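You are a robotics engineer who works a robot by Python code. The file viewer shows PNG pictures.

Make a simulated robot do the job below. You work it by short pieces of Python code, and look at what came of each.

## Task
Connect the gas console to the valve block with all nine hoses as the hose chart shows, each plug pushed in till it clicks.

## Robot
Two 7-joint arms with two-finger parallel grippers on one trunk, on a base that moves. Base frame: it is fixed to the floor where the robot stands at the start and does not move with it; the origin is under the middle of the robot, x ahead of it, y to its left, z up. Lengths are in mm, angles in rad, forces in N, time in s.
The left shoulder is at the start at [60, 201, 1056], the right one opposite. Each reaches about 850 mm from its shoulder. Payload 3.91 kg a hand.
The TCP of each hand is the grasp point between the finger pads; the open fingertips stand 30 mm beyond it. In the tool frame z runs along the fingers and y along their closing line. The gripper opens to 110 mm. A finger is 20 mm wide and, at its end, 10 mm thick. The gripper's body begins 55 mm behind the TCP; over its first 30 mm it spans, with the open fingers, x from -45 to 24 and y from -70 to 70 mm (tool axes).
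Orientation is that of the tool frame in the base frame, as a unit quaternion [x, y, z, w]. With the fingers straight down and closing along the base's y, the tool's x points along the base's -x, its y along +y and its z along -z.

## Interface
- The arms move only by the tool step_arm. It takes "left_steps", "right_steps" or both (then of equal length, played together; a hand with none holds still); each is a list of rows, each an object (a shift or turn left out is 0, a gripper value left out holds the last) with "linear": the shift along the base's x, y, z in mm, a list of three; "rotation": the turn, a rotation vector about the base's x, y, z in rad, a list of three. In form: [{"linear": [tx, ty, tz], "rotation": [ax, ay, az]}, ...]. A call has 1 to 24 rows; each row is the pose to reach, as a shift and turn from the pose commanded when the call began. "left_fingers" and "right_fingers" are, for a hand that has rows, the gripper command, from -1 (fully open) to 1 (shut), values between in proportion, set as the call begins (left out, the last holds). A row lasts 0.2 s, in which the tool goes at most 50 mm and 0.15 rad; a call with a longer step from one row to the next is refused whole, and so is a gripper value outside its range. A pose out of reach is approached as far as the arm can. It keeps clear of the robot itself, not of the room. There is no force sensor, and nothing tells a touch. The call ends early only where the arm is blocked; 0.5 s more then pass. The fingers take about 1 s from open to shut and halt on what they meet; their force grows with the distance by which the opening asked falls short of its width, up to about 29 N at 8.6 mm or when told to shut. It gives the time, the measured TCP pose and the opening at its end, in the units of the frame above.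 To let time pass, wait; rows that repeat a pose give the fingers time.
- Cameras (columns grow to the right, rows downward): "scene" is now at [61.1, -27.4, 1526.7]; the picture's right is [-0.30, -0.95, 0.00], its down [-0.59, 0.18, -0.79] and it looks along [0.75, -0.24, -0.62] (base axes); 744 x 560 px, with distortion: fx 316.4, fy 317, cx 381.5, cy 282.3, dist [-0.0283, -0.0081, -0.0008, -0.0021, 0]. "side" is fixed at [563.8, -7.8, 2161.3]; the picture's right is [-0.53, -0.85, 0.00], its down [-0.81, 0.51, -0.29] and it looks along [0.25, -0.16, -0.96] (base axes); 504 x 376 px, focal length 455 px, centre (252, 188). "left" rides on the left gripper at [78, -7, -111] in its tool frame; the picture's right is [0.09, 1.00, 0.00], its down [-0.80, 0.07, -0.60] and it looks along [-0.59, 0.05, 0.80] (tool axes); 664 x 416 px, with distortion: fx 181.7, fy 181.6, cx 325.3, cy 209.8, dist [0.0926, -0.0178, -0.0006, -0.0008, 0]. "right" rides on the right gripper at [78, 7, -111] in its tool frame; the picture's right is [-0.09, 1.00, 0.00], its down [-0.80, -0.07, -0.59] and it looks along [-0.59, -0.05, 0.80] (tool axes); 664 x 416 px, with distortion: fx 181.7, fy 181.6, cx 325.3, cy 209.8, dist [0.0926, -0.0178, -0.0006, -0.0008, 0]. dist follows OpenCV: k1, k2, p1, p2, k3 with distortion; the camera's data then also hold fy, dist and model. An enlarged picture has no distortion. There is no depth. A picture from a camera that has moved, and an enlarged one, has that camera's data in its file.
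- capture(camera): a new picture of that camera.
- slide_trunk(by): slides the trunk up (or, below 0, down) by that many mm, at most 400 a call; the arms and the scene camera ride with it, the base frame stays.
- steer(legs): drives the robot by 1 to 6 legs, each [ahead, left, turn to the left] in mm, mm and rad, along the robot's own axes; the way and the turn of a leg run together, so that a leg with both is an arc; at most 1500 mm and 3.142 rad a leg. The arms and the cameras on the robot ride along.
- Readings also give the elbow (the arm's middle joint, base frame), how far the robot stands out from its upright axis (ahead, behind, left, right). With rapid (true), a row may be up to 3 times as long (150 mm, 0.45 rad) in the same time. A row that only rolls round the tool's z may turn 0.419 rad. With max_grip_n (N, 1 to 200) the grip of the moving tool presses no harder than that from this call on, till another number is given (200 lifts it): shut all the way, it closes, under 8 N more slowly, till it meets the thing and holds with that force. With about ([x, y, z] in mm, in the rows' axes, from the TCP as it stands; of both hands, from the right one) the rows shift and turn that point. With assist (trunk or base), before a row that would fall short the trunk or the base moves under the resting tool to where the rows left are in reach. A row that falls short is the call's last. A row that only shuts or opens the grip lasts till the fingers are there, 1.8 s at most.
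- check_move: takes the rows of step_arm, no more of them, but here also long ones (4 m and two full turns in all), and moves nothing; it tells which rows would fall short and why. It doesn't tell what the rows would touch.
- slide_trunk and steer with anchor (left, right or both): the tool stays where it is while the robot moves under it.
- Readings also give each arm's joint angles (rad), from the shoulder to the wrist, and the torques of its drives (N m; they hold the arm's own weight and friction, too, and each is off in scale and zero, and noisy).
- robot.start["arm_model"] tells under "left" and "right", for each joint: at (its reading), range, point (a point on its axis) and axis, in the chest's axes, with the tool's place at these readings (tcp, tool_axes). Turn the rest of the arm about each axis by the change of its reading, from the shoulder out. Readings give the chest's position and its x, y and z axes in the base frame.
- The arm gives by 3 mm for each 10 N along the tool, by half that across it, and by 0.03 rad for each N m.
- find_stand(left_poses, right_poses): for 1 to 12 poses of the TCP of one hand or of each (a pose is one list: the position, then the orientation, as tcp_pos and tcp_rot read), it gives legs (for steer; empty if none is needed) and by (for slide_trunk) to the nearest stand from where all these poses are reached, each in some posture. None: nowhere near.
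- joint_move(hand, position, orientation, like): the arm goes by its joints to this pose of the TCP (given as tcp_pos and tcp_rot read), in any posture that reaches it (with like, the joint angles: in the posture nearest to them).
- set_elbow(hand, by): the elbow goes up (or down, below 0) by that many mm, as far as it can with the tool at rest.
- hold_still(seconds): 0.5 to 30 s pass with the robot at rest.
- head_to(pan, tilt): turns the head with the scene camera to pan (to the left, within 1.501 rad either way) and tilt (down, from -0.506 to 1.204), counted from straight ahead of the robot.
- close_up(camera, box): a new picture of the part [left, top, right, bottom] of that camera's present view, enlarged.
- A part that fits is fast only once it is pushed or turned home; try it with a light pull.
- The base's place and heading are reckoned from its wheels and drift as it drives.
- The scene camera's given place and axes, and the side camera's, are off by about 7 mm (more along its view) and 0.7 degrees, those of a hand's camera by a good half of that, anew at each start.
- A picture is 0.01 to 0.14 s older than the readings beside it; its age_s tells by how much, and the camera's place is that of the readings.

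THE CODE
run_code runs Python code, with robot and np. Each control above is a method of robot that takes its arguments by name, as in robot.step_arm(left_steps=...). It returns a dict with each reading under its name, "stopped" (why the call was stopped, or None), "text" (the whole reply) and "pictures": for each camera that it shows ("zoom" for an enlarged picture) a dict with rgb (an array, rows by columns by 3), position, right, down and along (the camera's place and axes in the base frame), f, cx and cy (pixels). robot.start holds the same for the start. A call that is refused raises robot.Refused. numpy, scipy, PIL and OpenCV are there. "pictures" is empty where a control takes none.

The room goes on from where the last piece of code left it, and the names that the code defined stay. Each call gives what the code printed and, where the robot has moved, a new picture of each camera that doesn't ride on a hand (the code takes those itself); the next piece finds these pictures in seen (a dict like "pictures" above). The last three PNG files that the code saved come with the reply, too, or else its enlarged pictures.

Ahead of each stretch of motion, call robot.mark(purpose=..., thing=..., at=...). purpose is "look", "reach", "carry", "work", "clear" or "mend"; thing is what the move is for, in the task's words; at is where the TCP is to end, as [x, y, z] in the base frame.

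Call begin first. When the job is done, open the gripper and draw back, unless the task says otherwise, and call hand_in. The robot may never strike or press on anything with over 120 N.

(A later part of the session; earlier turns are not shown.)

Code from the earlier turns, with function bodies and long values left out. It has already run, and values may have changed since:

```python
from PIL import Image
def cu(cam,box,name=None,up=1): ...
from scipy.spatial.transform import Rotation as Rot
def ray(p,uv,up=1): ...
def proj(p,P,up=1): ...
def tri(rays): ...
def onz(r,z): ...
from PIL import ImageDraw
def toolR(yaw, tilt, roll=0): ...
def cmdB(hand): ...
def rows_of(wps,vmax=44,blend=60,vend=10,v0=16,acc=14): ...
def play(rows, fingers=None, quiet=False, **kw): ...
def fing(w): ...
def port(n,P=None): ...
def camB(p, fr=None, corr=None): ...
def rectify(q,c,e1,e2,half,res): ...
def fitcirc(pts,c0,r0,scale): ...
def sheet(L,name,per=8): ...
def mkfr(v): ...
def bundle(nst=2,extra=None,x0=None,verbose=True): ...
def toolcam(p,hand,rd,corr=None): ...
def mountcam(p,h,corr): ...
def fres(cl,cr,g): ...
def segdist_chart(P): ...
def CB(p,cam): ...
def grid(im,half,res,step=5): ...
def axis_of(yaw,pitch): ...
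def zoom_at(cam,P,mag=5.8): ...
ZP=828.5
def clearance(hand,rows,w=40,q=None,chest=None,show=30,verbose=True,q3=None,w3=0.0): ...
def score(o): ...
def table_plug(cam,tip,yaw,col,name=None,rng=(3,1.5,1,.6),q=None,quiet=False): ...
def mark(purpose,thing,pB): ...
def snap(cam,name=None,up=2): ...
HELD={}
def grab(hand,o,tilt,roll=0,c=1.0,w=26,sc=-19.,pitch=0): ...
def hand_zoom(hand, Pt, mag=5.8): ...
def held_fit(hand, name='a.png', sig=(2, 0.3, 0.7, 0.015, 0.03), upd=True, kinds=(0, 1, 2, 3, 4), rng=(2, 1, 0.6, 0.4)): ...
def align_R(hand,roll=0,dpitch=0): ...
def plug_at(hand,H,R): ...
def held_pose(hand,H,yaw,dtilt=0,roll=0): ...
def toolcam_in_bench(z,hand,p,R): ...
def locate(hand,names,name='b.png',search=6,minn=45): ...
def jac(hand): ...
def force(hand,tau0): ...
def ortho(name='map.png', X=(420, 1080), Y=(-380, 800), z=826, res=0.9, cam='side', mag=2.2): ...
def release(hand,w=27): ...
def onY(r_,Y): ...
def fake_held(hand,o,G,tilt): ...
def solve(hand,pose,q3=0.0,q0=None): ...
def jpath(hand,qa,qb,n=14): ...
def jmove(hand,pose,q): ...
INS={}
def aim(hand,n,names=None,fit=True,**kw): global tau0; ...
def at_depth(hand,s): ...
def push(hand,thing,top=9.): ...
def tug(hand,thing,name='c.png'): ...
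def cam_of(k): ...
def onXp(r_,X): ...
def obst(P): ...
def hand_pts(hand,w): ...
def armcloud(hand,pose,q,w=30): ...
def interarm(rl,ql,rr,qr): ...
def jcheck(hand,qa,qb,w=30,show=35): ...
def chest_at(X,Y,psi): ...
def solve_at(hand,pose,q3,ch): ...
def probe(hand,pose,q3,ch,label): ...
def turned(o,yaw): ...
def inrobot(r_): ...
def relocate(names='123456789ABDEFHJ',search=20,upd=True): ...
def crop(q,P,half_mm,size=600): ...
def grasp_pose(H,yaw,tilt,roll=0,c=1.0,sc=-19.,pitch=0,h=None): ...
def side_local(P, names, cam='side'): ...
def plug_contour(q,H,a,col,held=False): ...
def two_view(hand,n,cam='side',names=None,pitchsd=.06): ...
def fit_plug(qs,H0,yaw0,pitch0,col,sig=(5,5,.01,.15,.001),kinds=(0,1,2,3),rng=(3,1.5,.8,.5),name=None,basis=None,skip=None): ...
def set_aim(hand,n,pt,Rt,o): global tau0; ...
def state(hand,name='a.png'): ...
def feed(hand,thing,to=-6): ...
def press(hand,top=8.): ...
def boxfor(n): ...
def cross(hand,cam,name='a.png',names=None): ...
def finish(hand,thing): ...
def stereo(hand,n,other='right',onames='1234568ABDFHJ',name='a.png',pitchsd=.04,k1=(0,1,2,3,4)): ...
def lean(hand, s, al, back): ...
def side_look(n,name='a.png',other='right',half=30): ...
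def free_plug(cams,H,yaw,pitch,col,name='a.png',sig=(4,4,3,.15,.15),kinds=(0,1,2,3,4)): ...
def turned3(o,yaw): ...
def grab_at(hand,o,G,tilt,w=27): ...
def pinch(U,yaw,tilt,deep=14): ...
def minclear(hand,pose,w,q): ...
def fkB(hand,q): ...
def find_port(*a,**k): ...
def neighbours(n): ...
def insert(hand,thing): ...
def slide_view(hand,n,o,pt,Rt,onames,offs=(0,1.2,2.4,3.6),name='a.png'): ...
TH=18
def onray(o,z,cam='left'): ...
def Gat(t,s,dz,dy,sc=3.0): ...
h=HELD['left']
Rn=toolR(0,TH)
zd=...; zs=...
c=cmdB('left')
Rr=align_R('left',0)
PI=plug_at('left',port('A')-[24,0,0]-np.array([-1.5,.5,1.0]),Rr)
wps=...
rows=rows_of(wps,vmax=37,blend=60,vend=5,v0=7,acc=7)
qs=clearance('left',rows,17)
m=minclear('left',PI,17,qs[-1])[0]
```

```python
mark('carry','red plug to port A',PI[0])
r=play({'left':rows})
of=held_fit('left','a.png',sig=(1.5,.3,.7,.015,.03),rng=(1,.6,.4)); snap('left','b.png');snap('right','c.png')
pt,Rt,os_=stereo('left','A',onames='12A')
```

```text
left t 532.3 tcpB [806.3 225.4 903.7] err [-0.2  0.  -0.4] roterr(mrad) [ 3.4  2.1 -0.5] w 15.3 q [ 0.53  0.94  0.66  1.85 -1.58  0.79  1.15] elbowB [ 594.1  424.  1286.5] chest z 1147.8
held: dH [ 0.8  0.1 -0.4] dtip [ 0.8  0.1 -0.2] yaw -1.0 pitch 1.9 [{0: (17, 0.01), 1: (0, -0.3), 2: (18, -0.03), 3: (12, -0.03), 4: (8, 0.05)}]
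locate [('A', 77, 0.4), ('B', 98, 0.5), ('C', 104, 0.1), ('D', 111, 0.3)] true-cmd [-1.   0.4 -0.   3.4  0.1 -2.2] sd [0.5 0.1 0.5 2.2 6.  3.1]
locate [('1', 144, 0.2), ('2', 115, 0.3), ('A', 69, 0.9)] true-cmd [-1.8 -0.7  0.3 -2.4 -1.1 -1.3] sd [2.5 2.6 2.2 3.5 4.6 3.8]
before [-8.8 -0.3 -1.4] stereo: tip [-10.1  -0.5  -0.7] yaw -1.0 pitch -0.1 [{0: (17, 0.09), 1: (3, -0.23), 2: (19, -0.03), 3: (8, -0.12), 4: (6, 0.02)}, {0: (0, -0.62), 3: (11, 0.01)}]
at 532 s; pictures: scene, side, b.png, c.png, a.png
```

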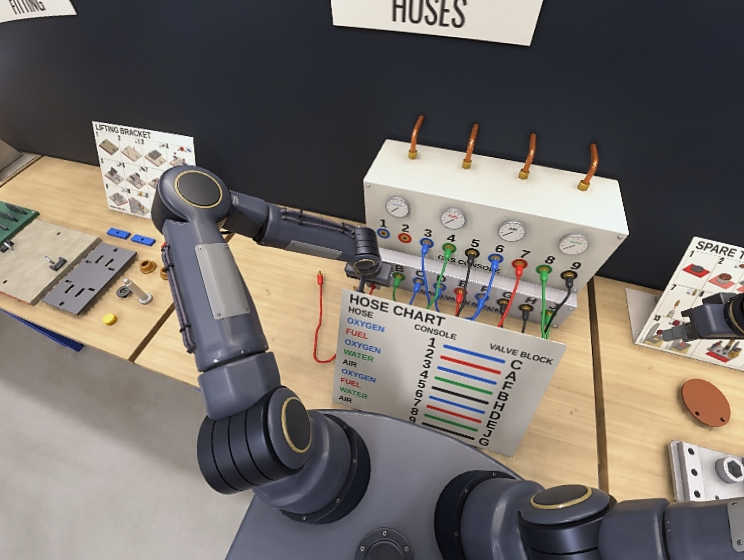

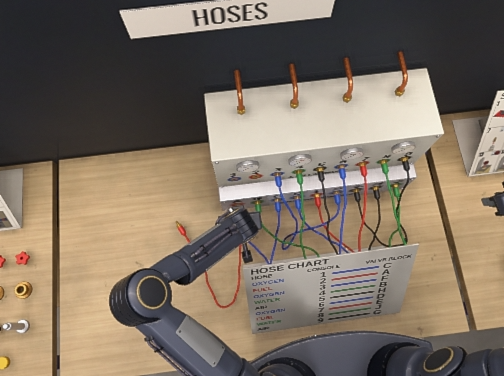

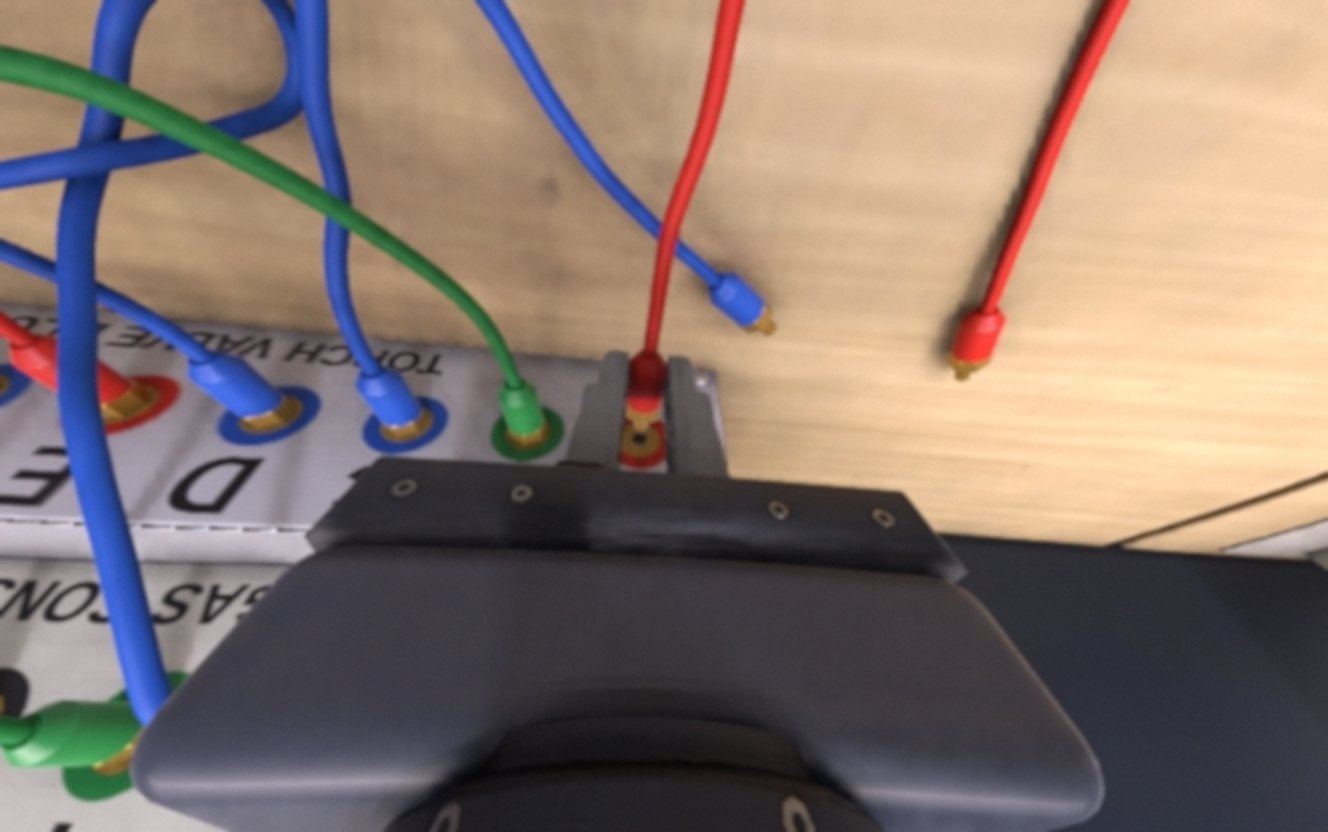

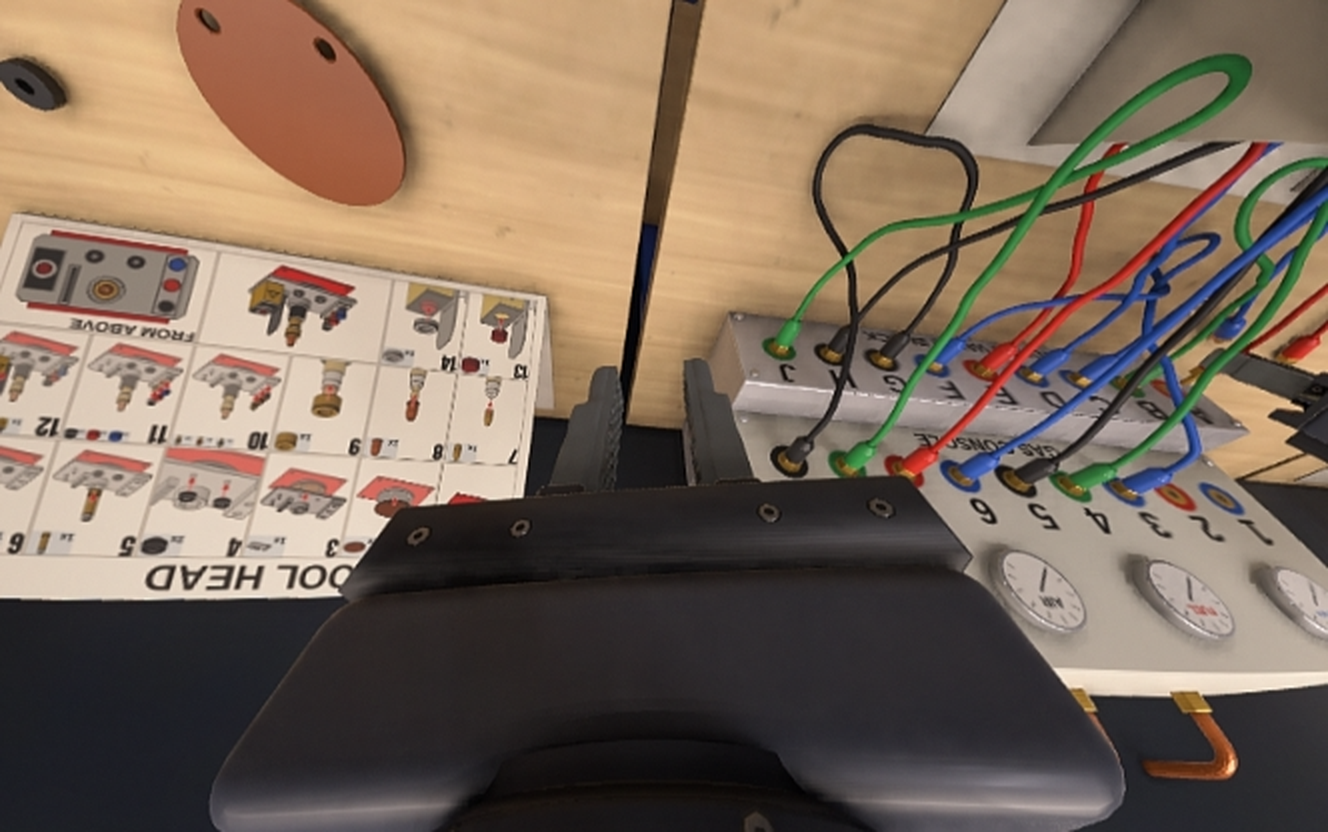

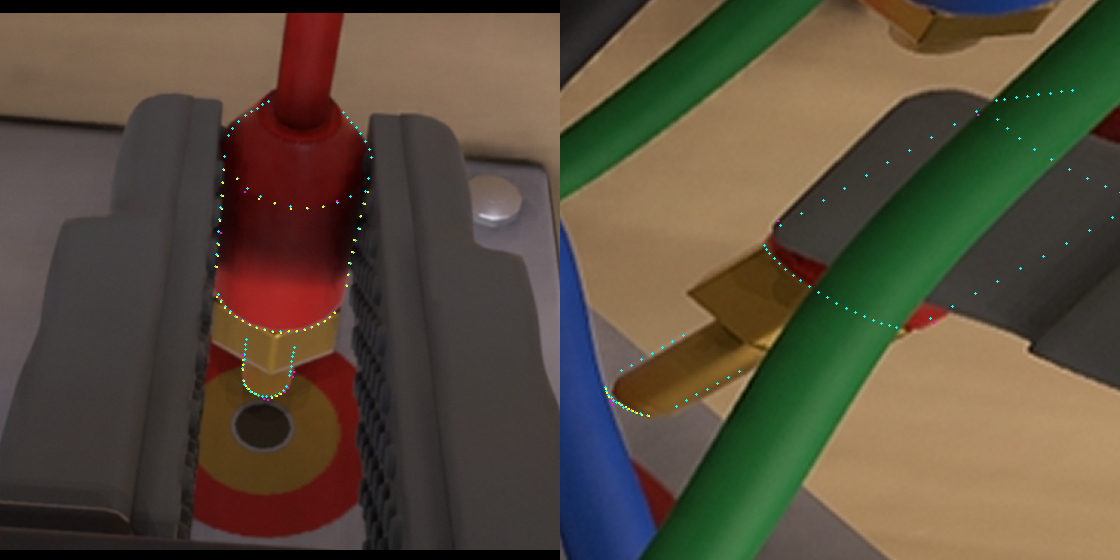

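```python
pt,Rt=locate('left',['A','B','C','D','E','4'],name=None)
h=HELD['left']; z,qt=hand_zoom('left',h['H']-8*h['a']); qh=toolcam_in_bench(z,'left',pt,Rt)
H0=pt+Rt@h['H']; a0=Rt@h['a']
o1=fit_plug(qh,H0,np.arctan2(a0[1],a0[0]),np.arcsin(a0[2]),'red',sig=(2,.5,.5,.02,.03),kinds=(0,1,2,3,4),rng=(1,.6,.4),name='b.png'); print(o1['H']+14*o1['a']-port('A'),o1['yaw'],o1['pitch'],o1['info'])
v=slide_view('left','A',o1,pt,Rt,'12A34DEFG56',offs=(-2,-1,0,1)); print(v)
Image.fromarray(cu('right',[555,170,615,215])['rgb']).save('c.png')
```

```text
locate [('A', 76, 0.4), ('B', 98, 0.5), ('C', 104, 0.1), ('D', 111, 0.2), ('E', 78, 0.3)] true-cmd [-1.   0.4  0.1  3.9  0.1 -1.7] sd [0.5 0.1 0.4 1.8 6.  2.4]
[-8.5 -0.2 -1.6] -0.6611838572855838 0.5307136349614613 [{0: (15, 0.06), 1: (1, -0.3), 2: (18, -0.04), 3: (12, -0.02), 4: (8, 0.06)}]
locate [('1', 144, 0.2), ('2', 114, 0.3), ('A', 69, 0.6), ('3', 92, 0.3), ('4', 98, 0.0), ('D', 96, 0.2), ('E', 104, 0.1), ('F', 95, 0.1), ('G', 116, 0.1), ('5', 109, 0.1), ('6', 112, 0.2)] true-cmd [-2.2 -0.8  2.5 -5.4  0.4 -1.7] sd [0.8 0.4 0.8 1.3 2.  1.2]
[ 0.8  0.  -0.6]
at 532 s; pictures: t.png, a.png, c.png
```

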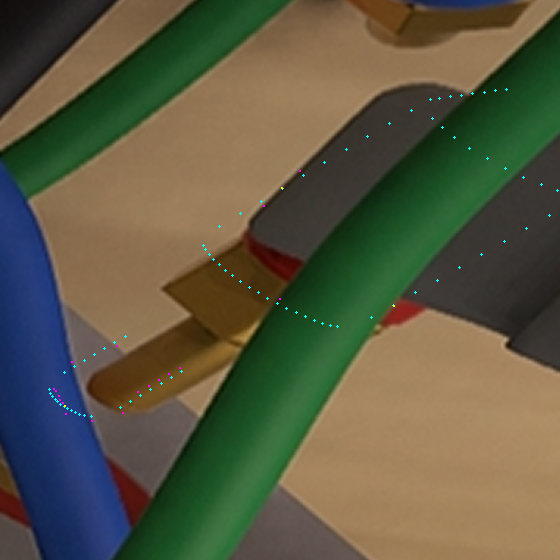

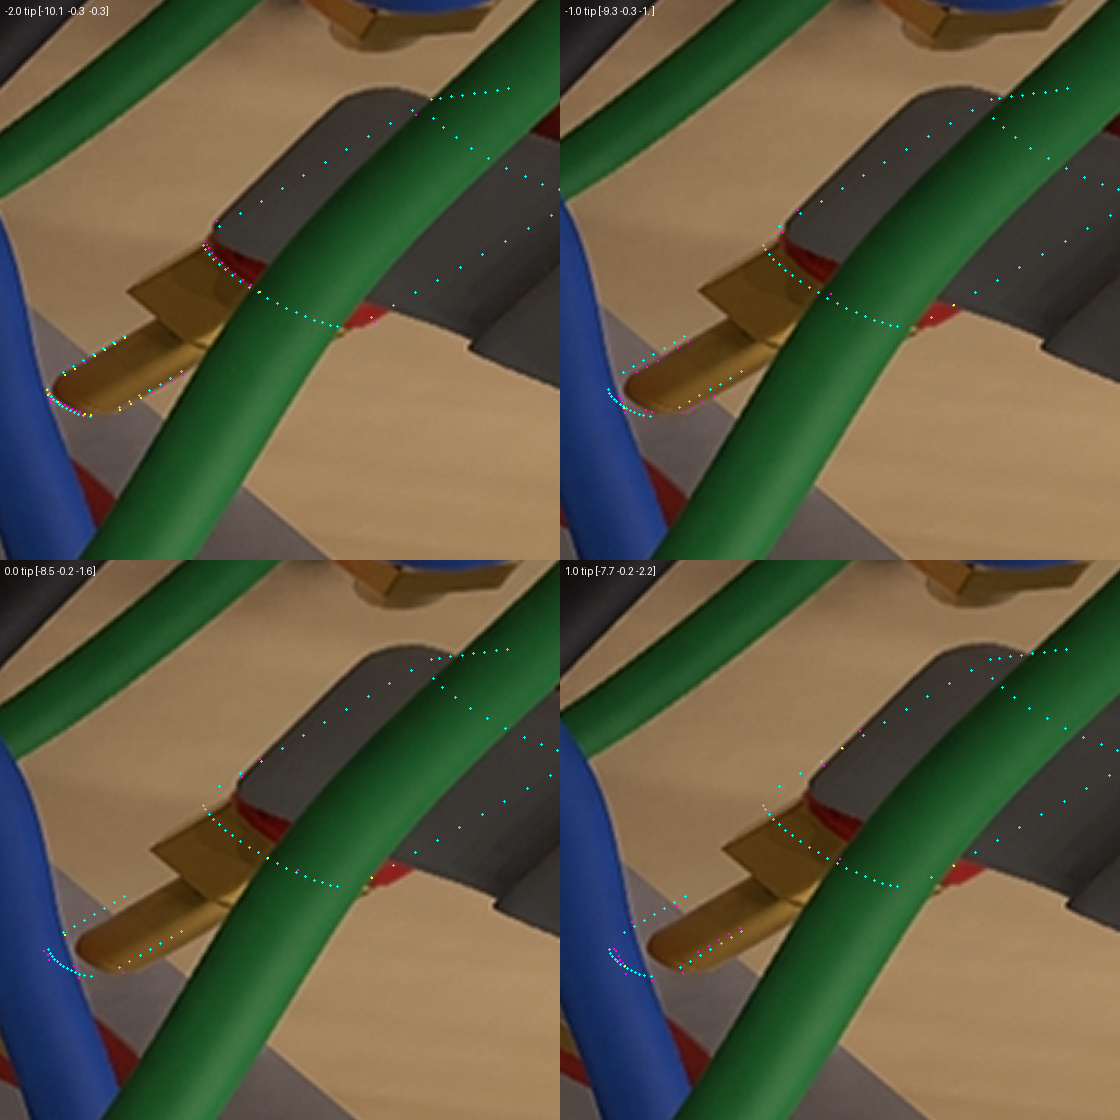

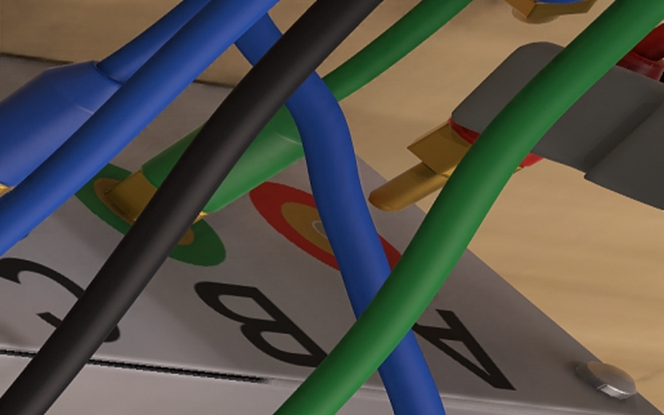

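```python
p2,R2=locate('right',list('12A34DEFG56'),name=None)
z,qt=hand_zoom('right',R2.T@(port('A')+[-3,0,0]-p2)); q2=toolcam_in_bench(z,'right',p2,R2)
c0=proj(q2,port('A'))[0]; k=6; x0,y0=int(c0[0]-80),int(c0[1]-70)
im=Image.fromarray(q2['rgb'][max(y0,0):y0+140,x0:x0+180]).resize((180*k,140*k),Image.BICUBIC); d=ImageDraw.Draw(im)
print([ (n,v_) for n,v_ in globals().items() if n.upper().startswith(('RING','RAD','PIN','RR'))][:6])
t=np.linspace(0,2*np.pi,60)
for rad in (3,3.5,11,17):
    for u in proj(q2,port('A')+rad*np.stack([0*t,np.cos(t),np.sin(t)],1)):
        u=(u-[x0,y0])*k; d.ellipse([u[0]-1,u[1]-1,u[0]+1,u[1]+1],fill='cyan')
im.save('a.png')
```

```text
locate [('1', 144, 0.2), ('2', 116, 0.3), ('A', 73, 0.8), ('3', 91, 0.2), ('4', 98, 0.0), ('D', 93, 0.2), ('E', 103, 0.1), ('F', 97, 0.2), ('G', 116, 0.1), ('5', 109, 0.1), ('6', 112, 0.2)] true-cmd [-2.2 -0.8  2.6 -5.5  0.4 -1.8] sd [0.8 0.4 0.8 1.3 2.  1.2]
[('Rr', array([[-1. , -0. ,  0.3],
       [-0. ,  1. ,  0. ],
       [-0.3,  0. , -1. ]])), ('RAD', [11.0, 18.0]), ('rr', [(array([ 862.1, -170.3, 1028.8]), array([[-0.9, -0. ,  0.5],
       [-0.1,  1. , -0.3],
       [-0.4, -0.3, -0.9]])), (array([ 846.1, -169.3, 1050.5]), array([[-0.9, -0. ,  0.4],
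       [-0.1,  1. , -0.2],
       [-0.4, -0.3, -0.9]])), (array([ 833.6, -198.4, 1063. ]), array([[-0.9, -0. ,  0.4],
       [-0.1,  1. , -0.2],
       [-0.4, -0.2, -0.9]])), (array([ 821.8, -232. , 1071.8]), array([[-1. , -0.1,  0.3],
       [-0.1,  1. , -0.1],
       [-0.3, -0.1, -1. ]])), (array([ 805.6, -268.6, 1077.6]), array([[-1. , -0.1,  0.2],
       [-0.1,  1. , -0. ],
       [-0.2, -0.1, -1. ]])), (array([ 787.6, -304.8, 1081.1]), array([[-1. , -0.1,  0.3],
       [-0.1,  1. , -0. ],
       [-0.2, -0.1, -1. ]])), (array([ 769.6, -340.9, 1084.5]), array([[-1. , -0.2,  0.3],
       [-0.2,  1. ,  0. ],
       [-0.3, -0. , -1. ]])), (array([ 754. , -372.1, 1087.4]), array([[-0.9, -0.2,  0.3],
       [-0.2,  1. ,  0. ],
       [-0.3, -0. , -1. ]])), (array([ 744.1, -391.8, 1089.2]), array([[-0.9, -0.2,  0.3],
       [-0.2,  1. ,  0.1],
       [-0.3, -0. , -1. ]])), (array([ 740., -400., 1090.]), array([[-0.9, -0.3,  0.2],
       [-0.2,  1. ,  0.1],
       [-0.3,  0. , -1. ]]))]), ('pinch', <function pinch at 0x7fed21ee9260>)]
at 532 s; pictures: a.png
```

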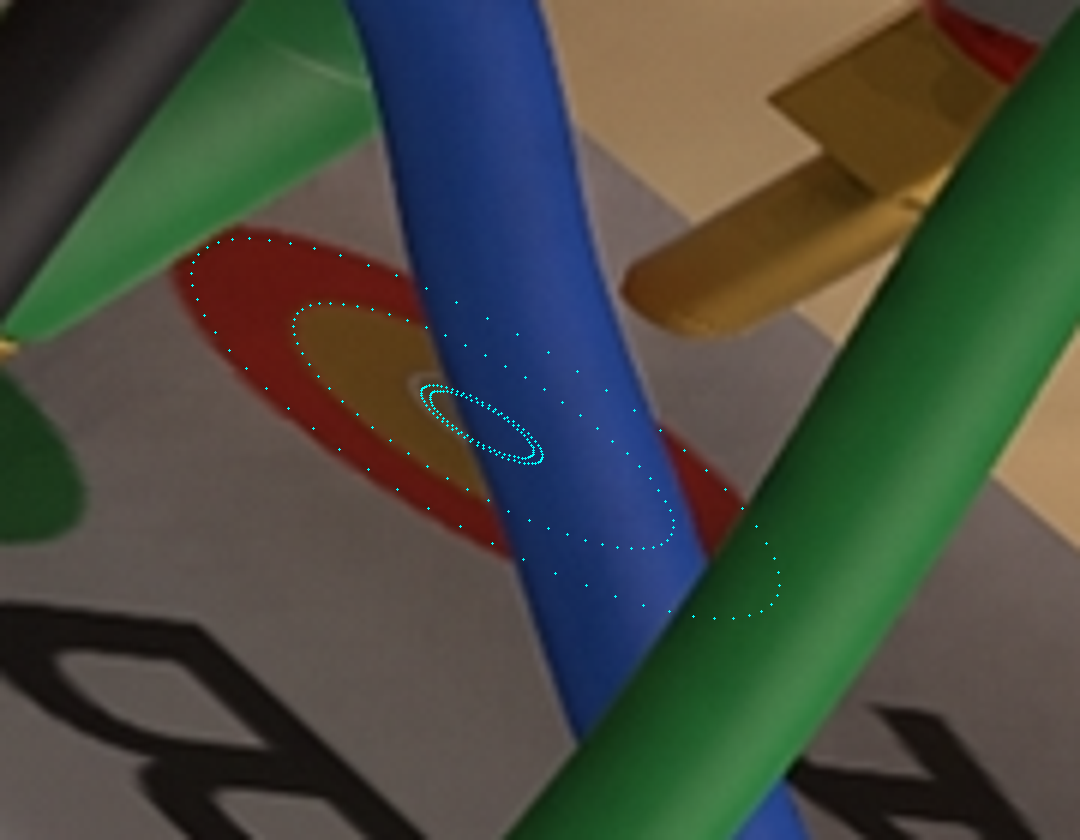

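```python
oo=dict(o1); oo['H']=o1['H']-2.3*v
set_aim('left','A',pt,Rt,oo); print(INS['left']['tip'],INS['left']['ax'].round(3).tolist())
ok=insert('left','red plug into port A'); print(ok)
```

```text
[-10.3  -0.3  -0.1] [1.0, -0.012, 0.009]
locate [('B', 104, 0.1), ('C', 111, 0.2), ('D', 112, 0.1)] true-cmd [-3.4  0.3  0.2  2.  -0.  -3.8] sd [0.9 0.2 0.8 3.4 6.  4.4]
H-port [-8.8 -0.2  0.2] slip [-0.4 -0.1  0. ] pitch -1.1 depth -8.55 [{2: (18, -0.02), 4: (7, 0.01)}] F [5.  0.1 0.2] lag 2.4
locate [('B', 109, 0.1), ('C', 106, 0.2), ('D', 107, 0.1)] true-cmd [-8.9  0.5  0.3  1.3 -0.1 -6.4] sd [0.9 0.2 0.8 3.6 6.  4.4]
H-port [-0.1 -0.1  0.2] slip [-0.2 -0.1  0. ] pitch -0.7 depth 0.22 [{2: (18, -0.01), 4: (7, 0.02)}] F [16.5  2.6  1.3] lag 7.8
err [2.7 0.6 0.3]
locate [('B', 101, 0.1), ('C', 111, 0.1), ('D', 111, 0.1)] true-cmd [ 2.   0.5  0.6  2.7 -0.  -2.5] sd [0.9 0.2 0.8 3.5 6.  4.2]
H-port [-0.7 -0.1  0.5] slip [-0.2 -0.2 -0. ] pitch -0.7 depth -0.02 [{2: (18, -0.01), 4: (7, 0.03)}] F [-7.1  0.3  2.3] lag -3.1
HOLDS
True
at 536 s; pictures: scene, side, a.png, b.png, c.png
```

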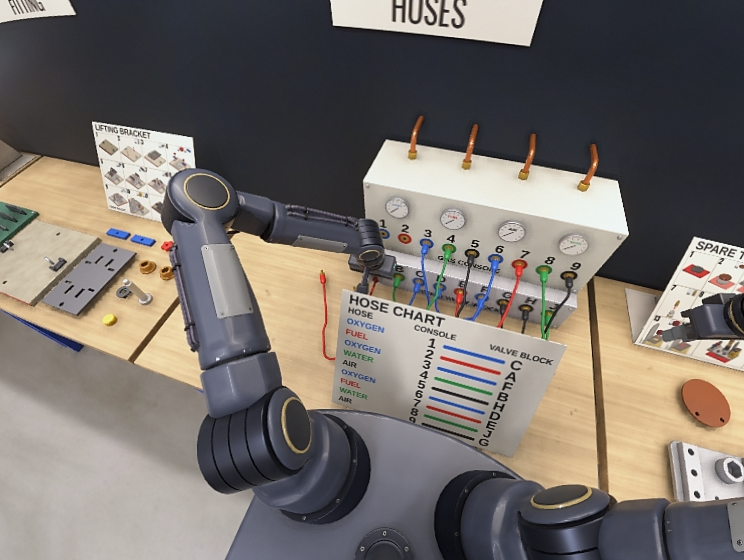

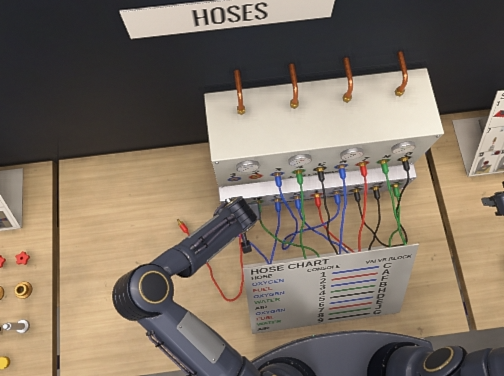

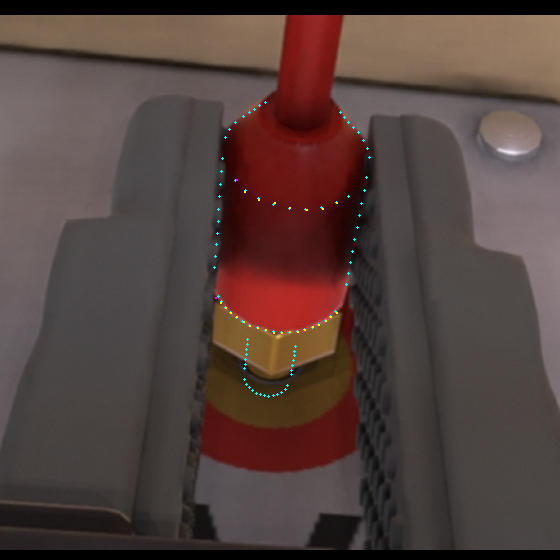

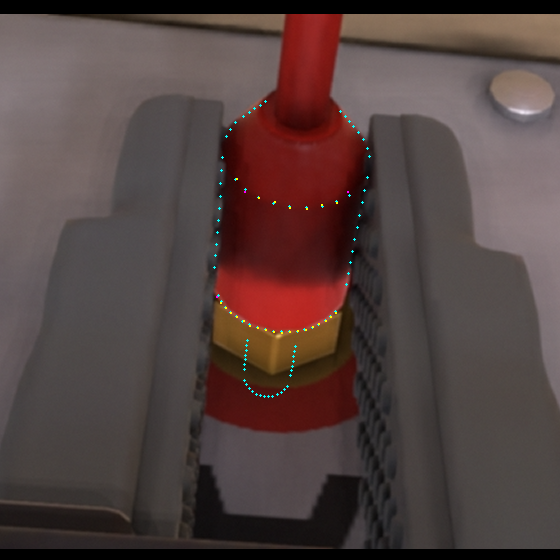

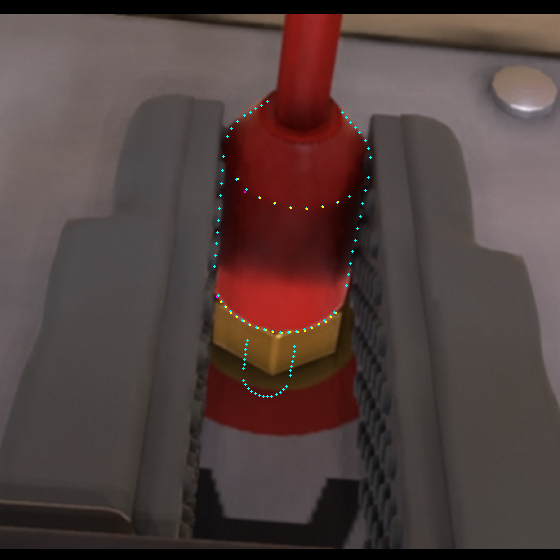

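```python
qs0=CB(robot.capture(camera='side')['pictures']['side'],'side')
tp=onz(ray(qs0,(178.5,219.5)),ZP); rp=onz(ray(qs0,(188,233)),ZP); yw=np.degrees(np.arctan2(*(tp-rp)[[1,0]])); print(tp,yw)
og=table_plug('side',tp,yw,'red',name='a.png')
og2=table_plug('left',og['tip'],og['yaw'],'red',name='b.png')
TH=30
G=grasp_pose(og['H'],og['yaw'],TH,0,sc=-20); PG=(G[0]-45*G[1][:,2],G[1])
c=cmdB('left'); c=(c[0]+[2.5,0,0],c[1])
wps=[c,(c[0]-42*c[1][:,2],c[1]),(np.array([795,320,945.]),toolR(og['yaw']*.6,22)),(G[0]-72*G[1][:,2],G[1]),PG]
rows=rows_of(wps,vmax=44,blend=45,vend=9,v0=10,acc=12)
qs=clearance('left',rows,27)
print(minclear('left',G,27,qs[-1]))
Gp=grasp_pose(port(2),0,TH,0,sc=-22)
for roll in (0,6,12,18):
    Rr=Rot.from_euler('x',roll,degrees=True).as_matrix(); pose=(port(2)+Rr@(Gp[0]-port(2)),Rr@Gp[1])
    a,q=minclear('left',pose,17,qs[-1]); b,_=minclear('left',(pose[0]-[24,0,0],pose[1]),17,qs[-1]); print(roll,a,b[:2],'q6 %.2f'%q[5])
```

```text
[849.6 406.4 828.5] 29.126272897443965
side red tip [850.9 409.3 828.5] yaw 30.1 [{0: (19, 0.11), 1: (14, 0.07), 2: (19, -0.05), 3: (6, -0.25)}]
left red tip [850.3 408.1 828.5] yaw 31.0 [{0: (10, -0.25), 1: (8, -0.02), 2: (19, -0.03), 3: (5, -0.28)}]
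9 rows; {'fing-valve': (14, 0), 'fing-B': (25, 0), 'fing-A': (4, 0)} | q_end [ 0.81  0.88  0.6   1.94 -2.08  0.77  1.81] elbow [ 539.5  474.1 1287.4] min|q6| 0.74 max dq 0.22
([(64, 'body-valve'), (68, 'body-table'), (76, 'cam-table')], array([ 0.8,  1. ,  0.6,  1.8, -2.1,  0.8,  1.8]))
0 [(9, 'body-gauge'), (9, 'fing-console'), (21, 'body-console')] [(30, 'fing-3'), (33, 'body-gauge')] q6 0.93
6 [(9, 'body-gauge'), (9, 'fing-console'), (21, 'body-console')] [(29, 'fing-3'), (33, 'body-gauge')] q6 1.02
12 [(9, 'body-gauge'), (9, 'fing-console'), (21, 'body-console')] [(28, 'fing-3'), (33, 'body-gauge')] q6 1.11
18 [(9, 'fing-console'), (10, 'body-gauge'), (21, 'body-console')] [(27, 'fing-3'), (33, 'body-gauge')] q6 1.20
at 536 s; pictures: a.png, b.png
```

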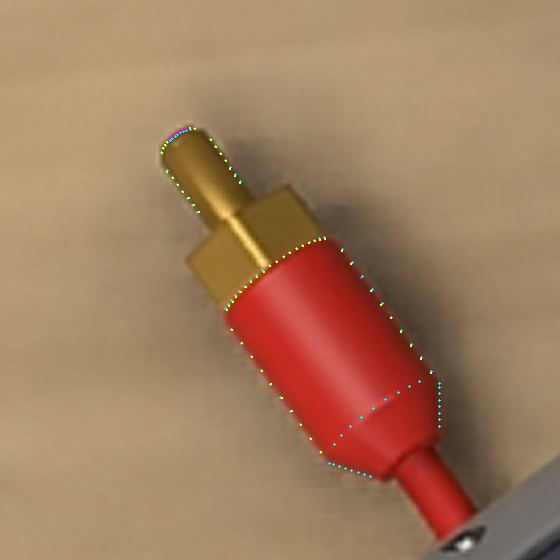

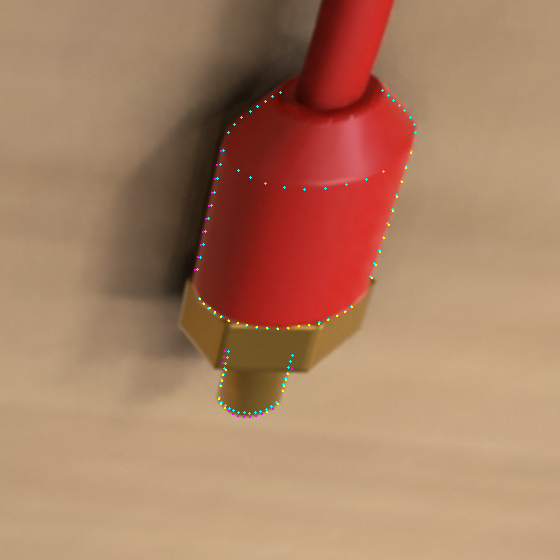

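```python
mark('clear','red plug in port A',c[0]-42*c[1][:,2])
release('left',27)
wps[0]=cmdB('left'); rows=rows_of(wps,vmax=44,blend=45,vend=9,v0=10,acc=12)
mark('reach','other plug of the red hose 2-A',PG[0])
r=play({'left':rows})
o2=table_plug('left',og['tip'],og['yaw'],'red',name='a.png'); snap('left','b.png')
o3=free_plug(['left'],o2['H'],o2['yaw'],0,'red',name='c.png',sig=(3,3,1.5,.1,.1))
```

```text
left t 539.0 tcpB [791.6 375.8 891.7] err [-1.4  0.1  0.4] roterr(mrad) [ 0.5 -3.4 -2.6] w 26.5 q [ 0.78  0.86  0.56  1.95 -2.08  0.75  1.83] elbowB [ 542.1  468.8 1290.9] chest z 1147.2
left red tip [849.9 409.1 828.5] yaw 30.3 [{0: (20, -0.09), 1: (3, -0.14), 2: (19, 0.06), 3: (13, -0.16)}]
['left'] H [835.5 400.7 830.2] tip [847.6 407.8 830.4] yaw 30.4 pitch 0.5 [{0: (20, 0.0), 1: (3, -0.1), 2: (19, -0.01), 3: (13, 0.0), 4: (5, -0.0)}]
at 539 s; pictures: scene, side, a.png, b.png, c.png
```

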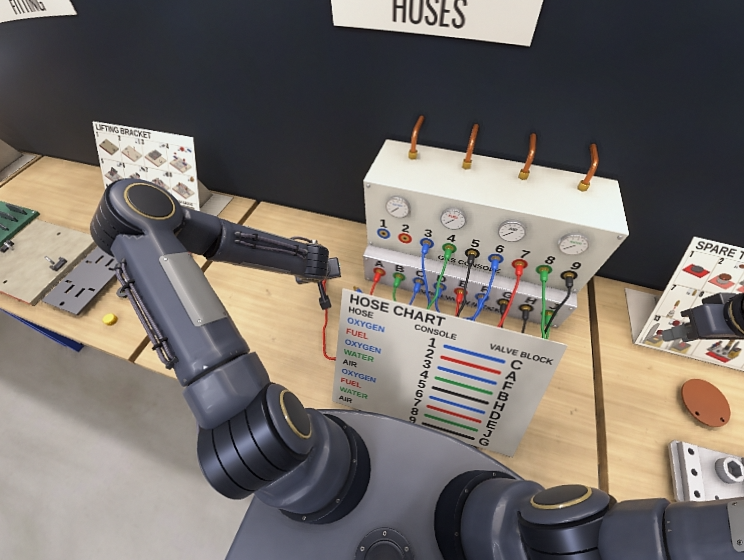

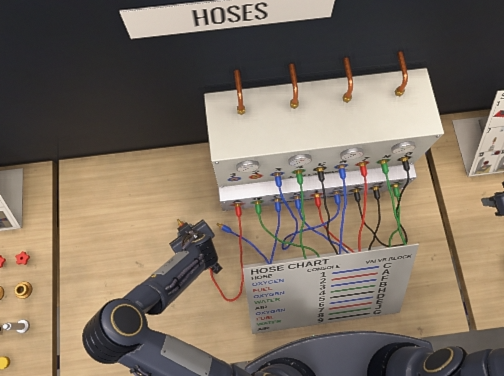

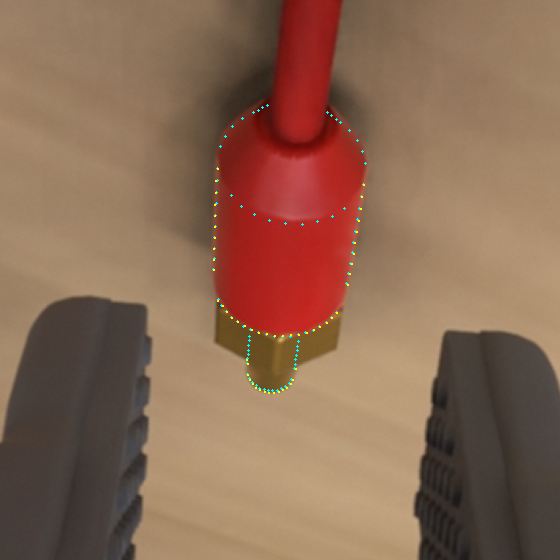

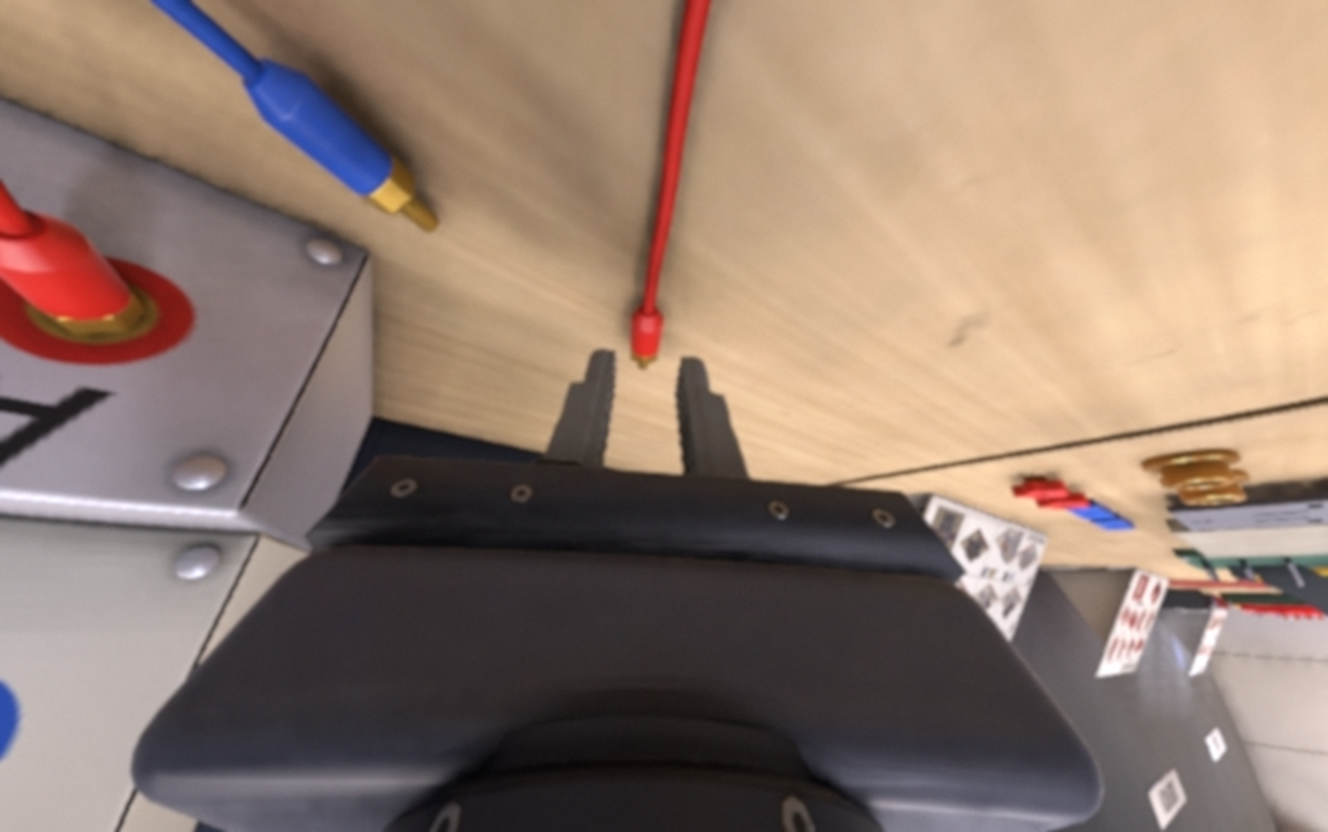

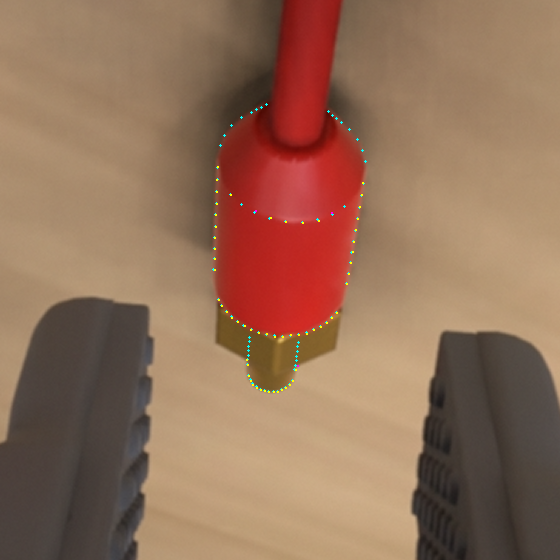

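```python
G=grasp_pose(o2['H'],o2['yaw'],TH,0,sc=-21)
mark('reach','other plug of the red hose 2-A',G[0])
ok=grab_at('left',o2,G,TH); print(ok)
of=held_fit('left','a.png',sig=(2,.3,.7,.015,.04))
c=cmdB('left'); Rr=align_R('left',0); PI=plug_at('left',port(2)-[24,0,0]-np.array([-1.8,.3,0.2]),Rr)
wps=[c,held_pose('left',(836,400,872),28,-3),held_pose('left',(838,335,965),14,-10),held_pose('left',(852,230,1002),2,-8),held_pose('left',(862,172,998),0,-3),PI]
rows=rows_of(wps,vmax=36,blend=45,vend=5,v0=8,acc=8)
qs=clearance('left',rows,17)
for p,R in rows: print((p+R@HELD['left']['H']).round(0),end=' ')
print(minclear('left',(PI[0]+[23,0,0],PI[1]),17,qs[-1]))
```

```text
down err [-1.4  0.2  0.3]
left t 540.9 tcpB [809.1 385.9 852.9] err [-1.5 -0.2  0.6] roterr(mrad) [ 1.   1.8 -2.1] w 15.6 q [ 0.78  0.98  0.53  1.84 -2.15  0.74  1.84] elbowB [ 557.3  476.6 1256.7] chest z 1147.1
True
held: dH [ 1.8 -0.1  0.3] dtip [ 1.8 -0.2  0.3] yaw -0.5 pitch 0.4 [{0: (14, 0.07), 1: (1, -0.0), 2: (19, -0.05), 3: (12, 0.02), 4: (7, -0.08)}]
14 rows; {'fing-table': (8, 0), 'cam-chart': (23, 10)} | q_end [ 0.39  0.8   0.79  1.85 -1.59  0.87  1.28] elbow [ 582.8  393.6 1337.9] min|q6| 0.69 max dq 0.18
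[839. 402. 836.] [838. 402. 850.] [837. 397. 870.] [837. 383. 896.] [837. 365. 923.] [838. 343. 948.] [841. 316. 969.] [845. 285. 983.] [849. 253. 994.] [ 854.  219. 1000.] [858. 193. 999.] [863. 174. 998.] [873. 169. 995.] [878. 168. 994.] ([(8, 'body-gauge'), (9, 'fing-console'), (20, 'body-console')], array([ 0.4,  0.8,  0.8,  1.8, -1.6,  0.9,  1.2]))
at 541 s; pictures: scene, side, a.png
```

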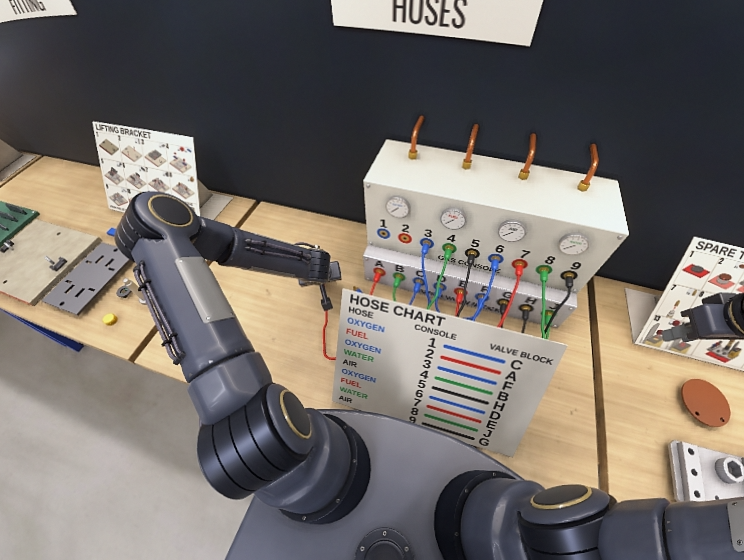

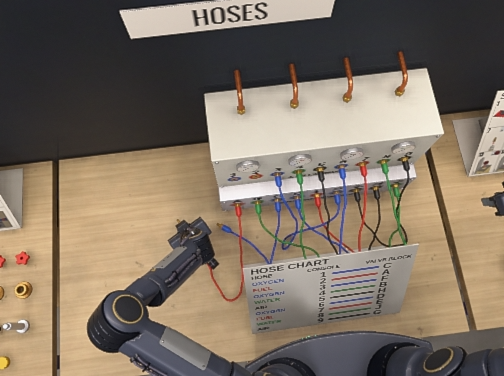

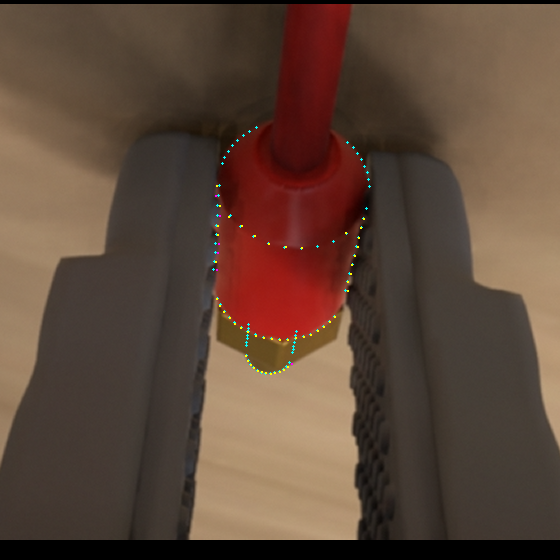

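```python
mark('carry','red plug to port 2',PI[0])
r=play({'left':rows})
of=held_fit('left','a.png',sig=(2,.3,.7,.015,.03),rng=(1,.6,.4)); snap('left','b.png');snap('right','c.png')
pt,Rt,os_=stereo('left',2,onames='1234DEFG56')
```

```text
left t 544.1 tcpB [ 843.2  168.5 1016.8] err [-1.4  1.  -1. ] roterr(mrad) [ 5.9 -3.  -4.3] w 15.6 q [ 0.35  0.76  0.72  1.86 -1.57  0.82  1.29] elbowB [ 578.   384.8 1352. ] chest z 1147.1
held: dH [ 1.9 -0.   0.3] dtip [ 1.9 -0.   0.6] yaw 0.1 pitch 1.1 [{0: (12, 0.03), 2: (19, -0.01), 3: (13, -0.01), 4: (6, 0.04)}]
locate [('1', 137, 0.2), ('2', 65, 0.6), ('A', 108, 0.2), ('B', 71, 0.3), ('C', 113, 0.3), ('D', 85, 0.2), ('E', 107, 0.2), ('3', 107, 0.2), ('4', 103, 0.2), ('5', 110, 0.3)] true-cmd [-2.  -0.2  0.2  4.7 -1.1 -6.1] sd [0.1 0.1 0.1 0.7 1.4 1. ]
locate [('1', 115, 0.1), ('2', 113, 0.1)] true-cmd [-1.5  0.4 -0.4 -1.4  0.1 -1.7] sd [2.5 2.7 2.3 3.6 5.8 3.8]
own ring shift px [-0.1 -0.1] 115
before [-10.1  -0.6   0.3] stereo: tip [-8.3 -0.6 -0.6] yaw -0.3 pitch 0.8 [{0: (10, 0.17), 1: (2, 0.17), 2: (19, 0.0), 3: (12, -0.01), 4: (6, 0.02)}, {0: (4, 0.02), 3: (7, -0.05)}]
at 544 s; pictures: scene, side, b.png, c.png, a.png
```

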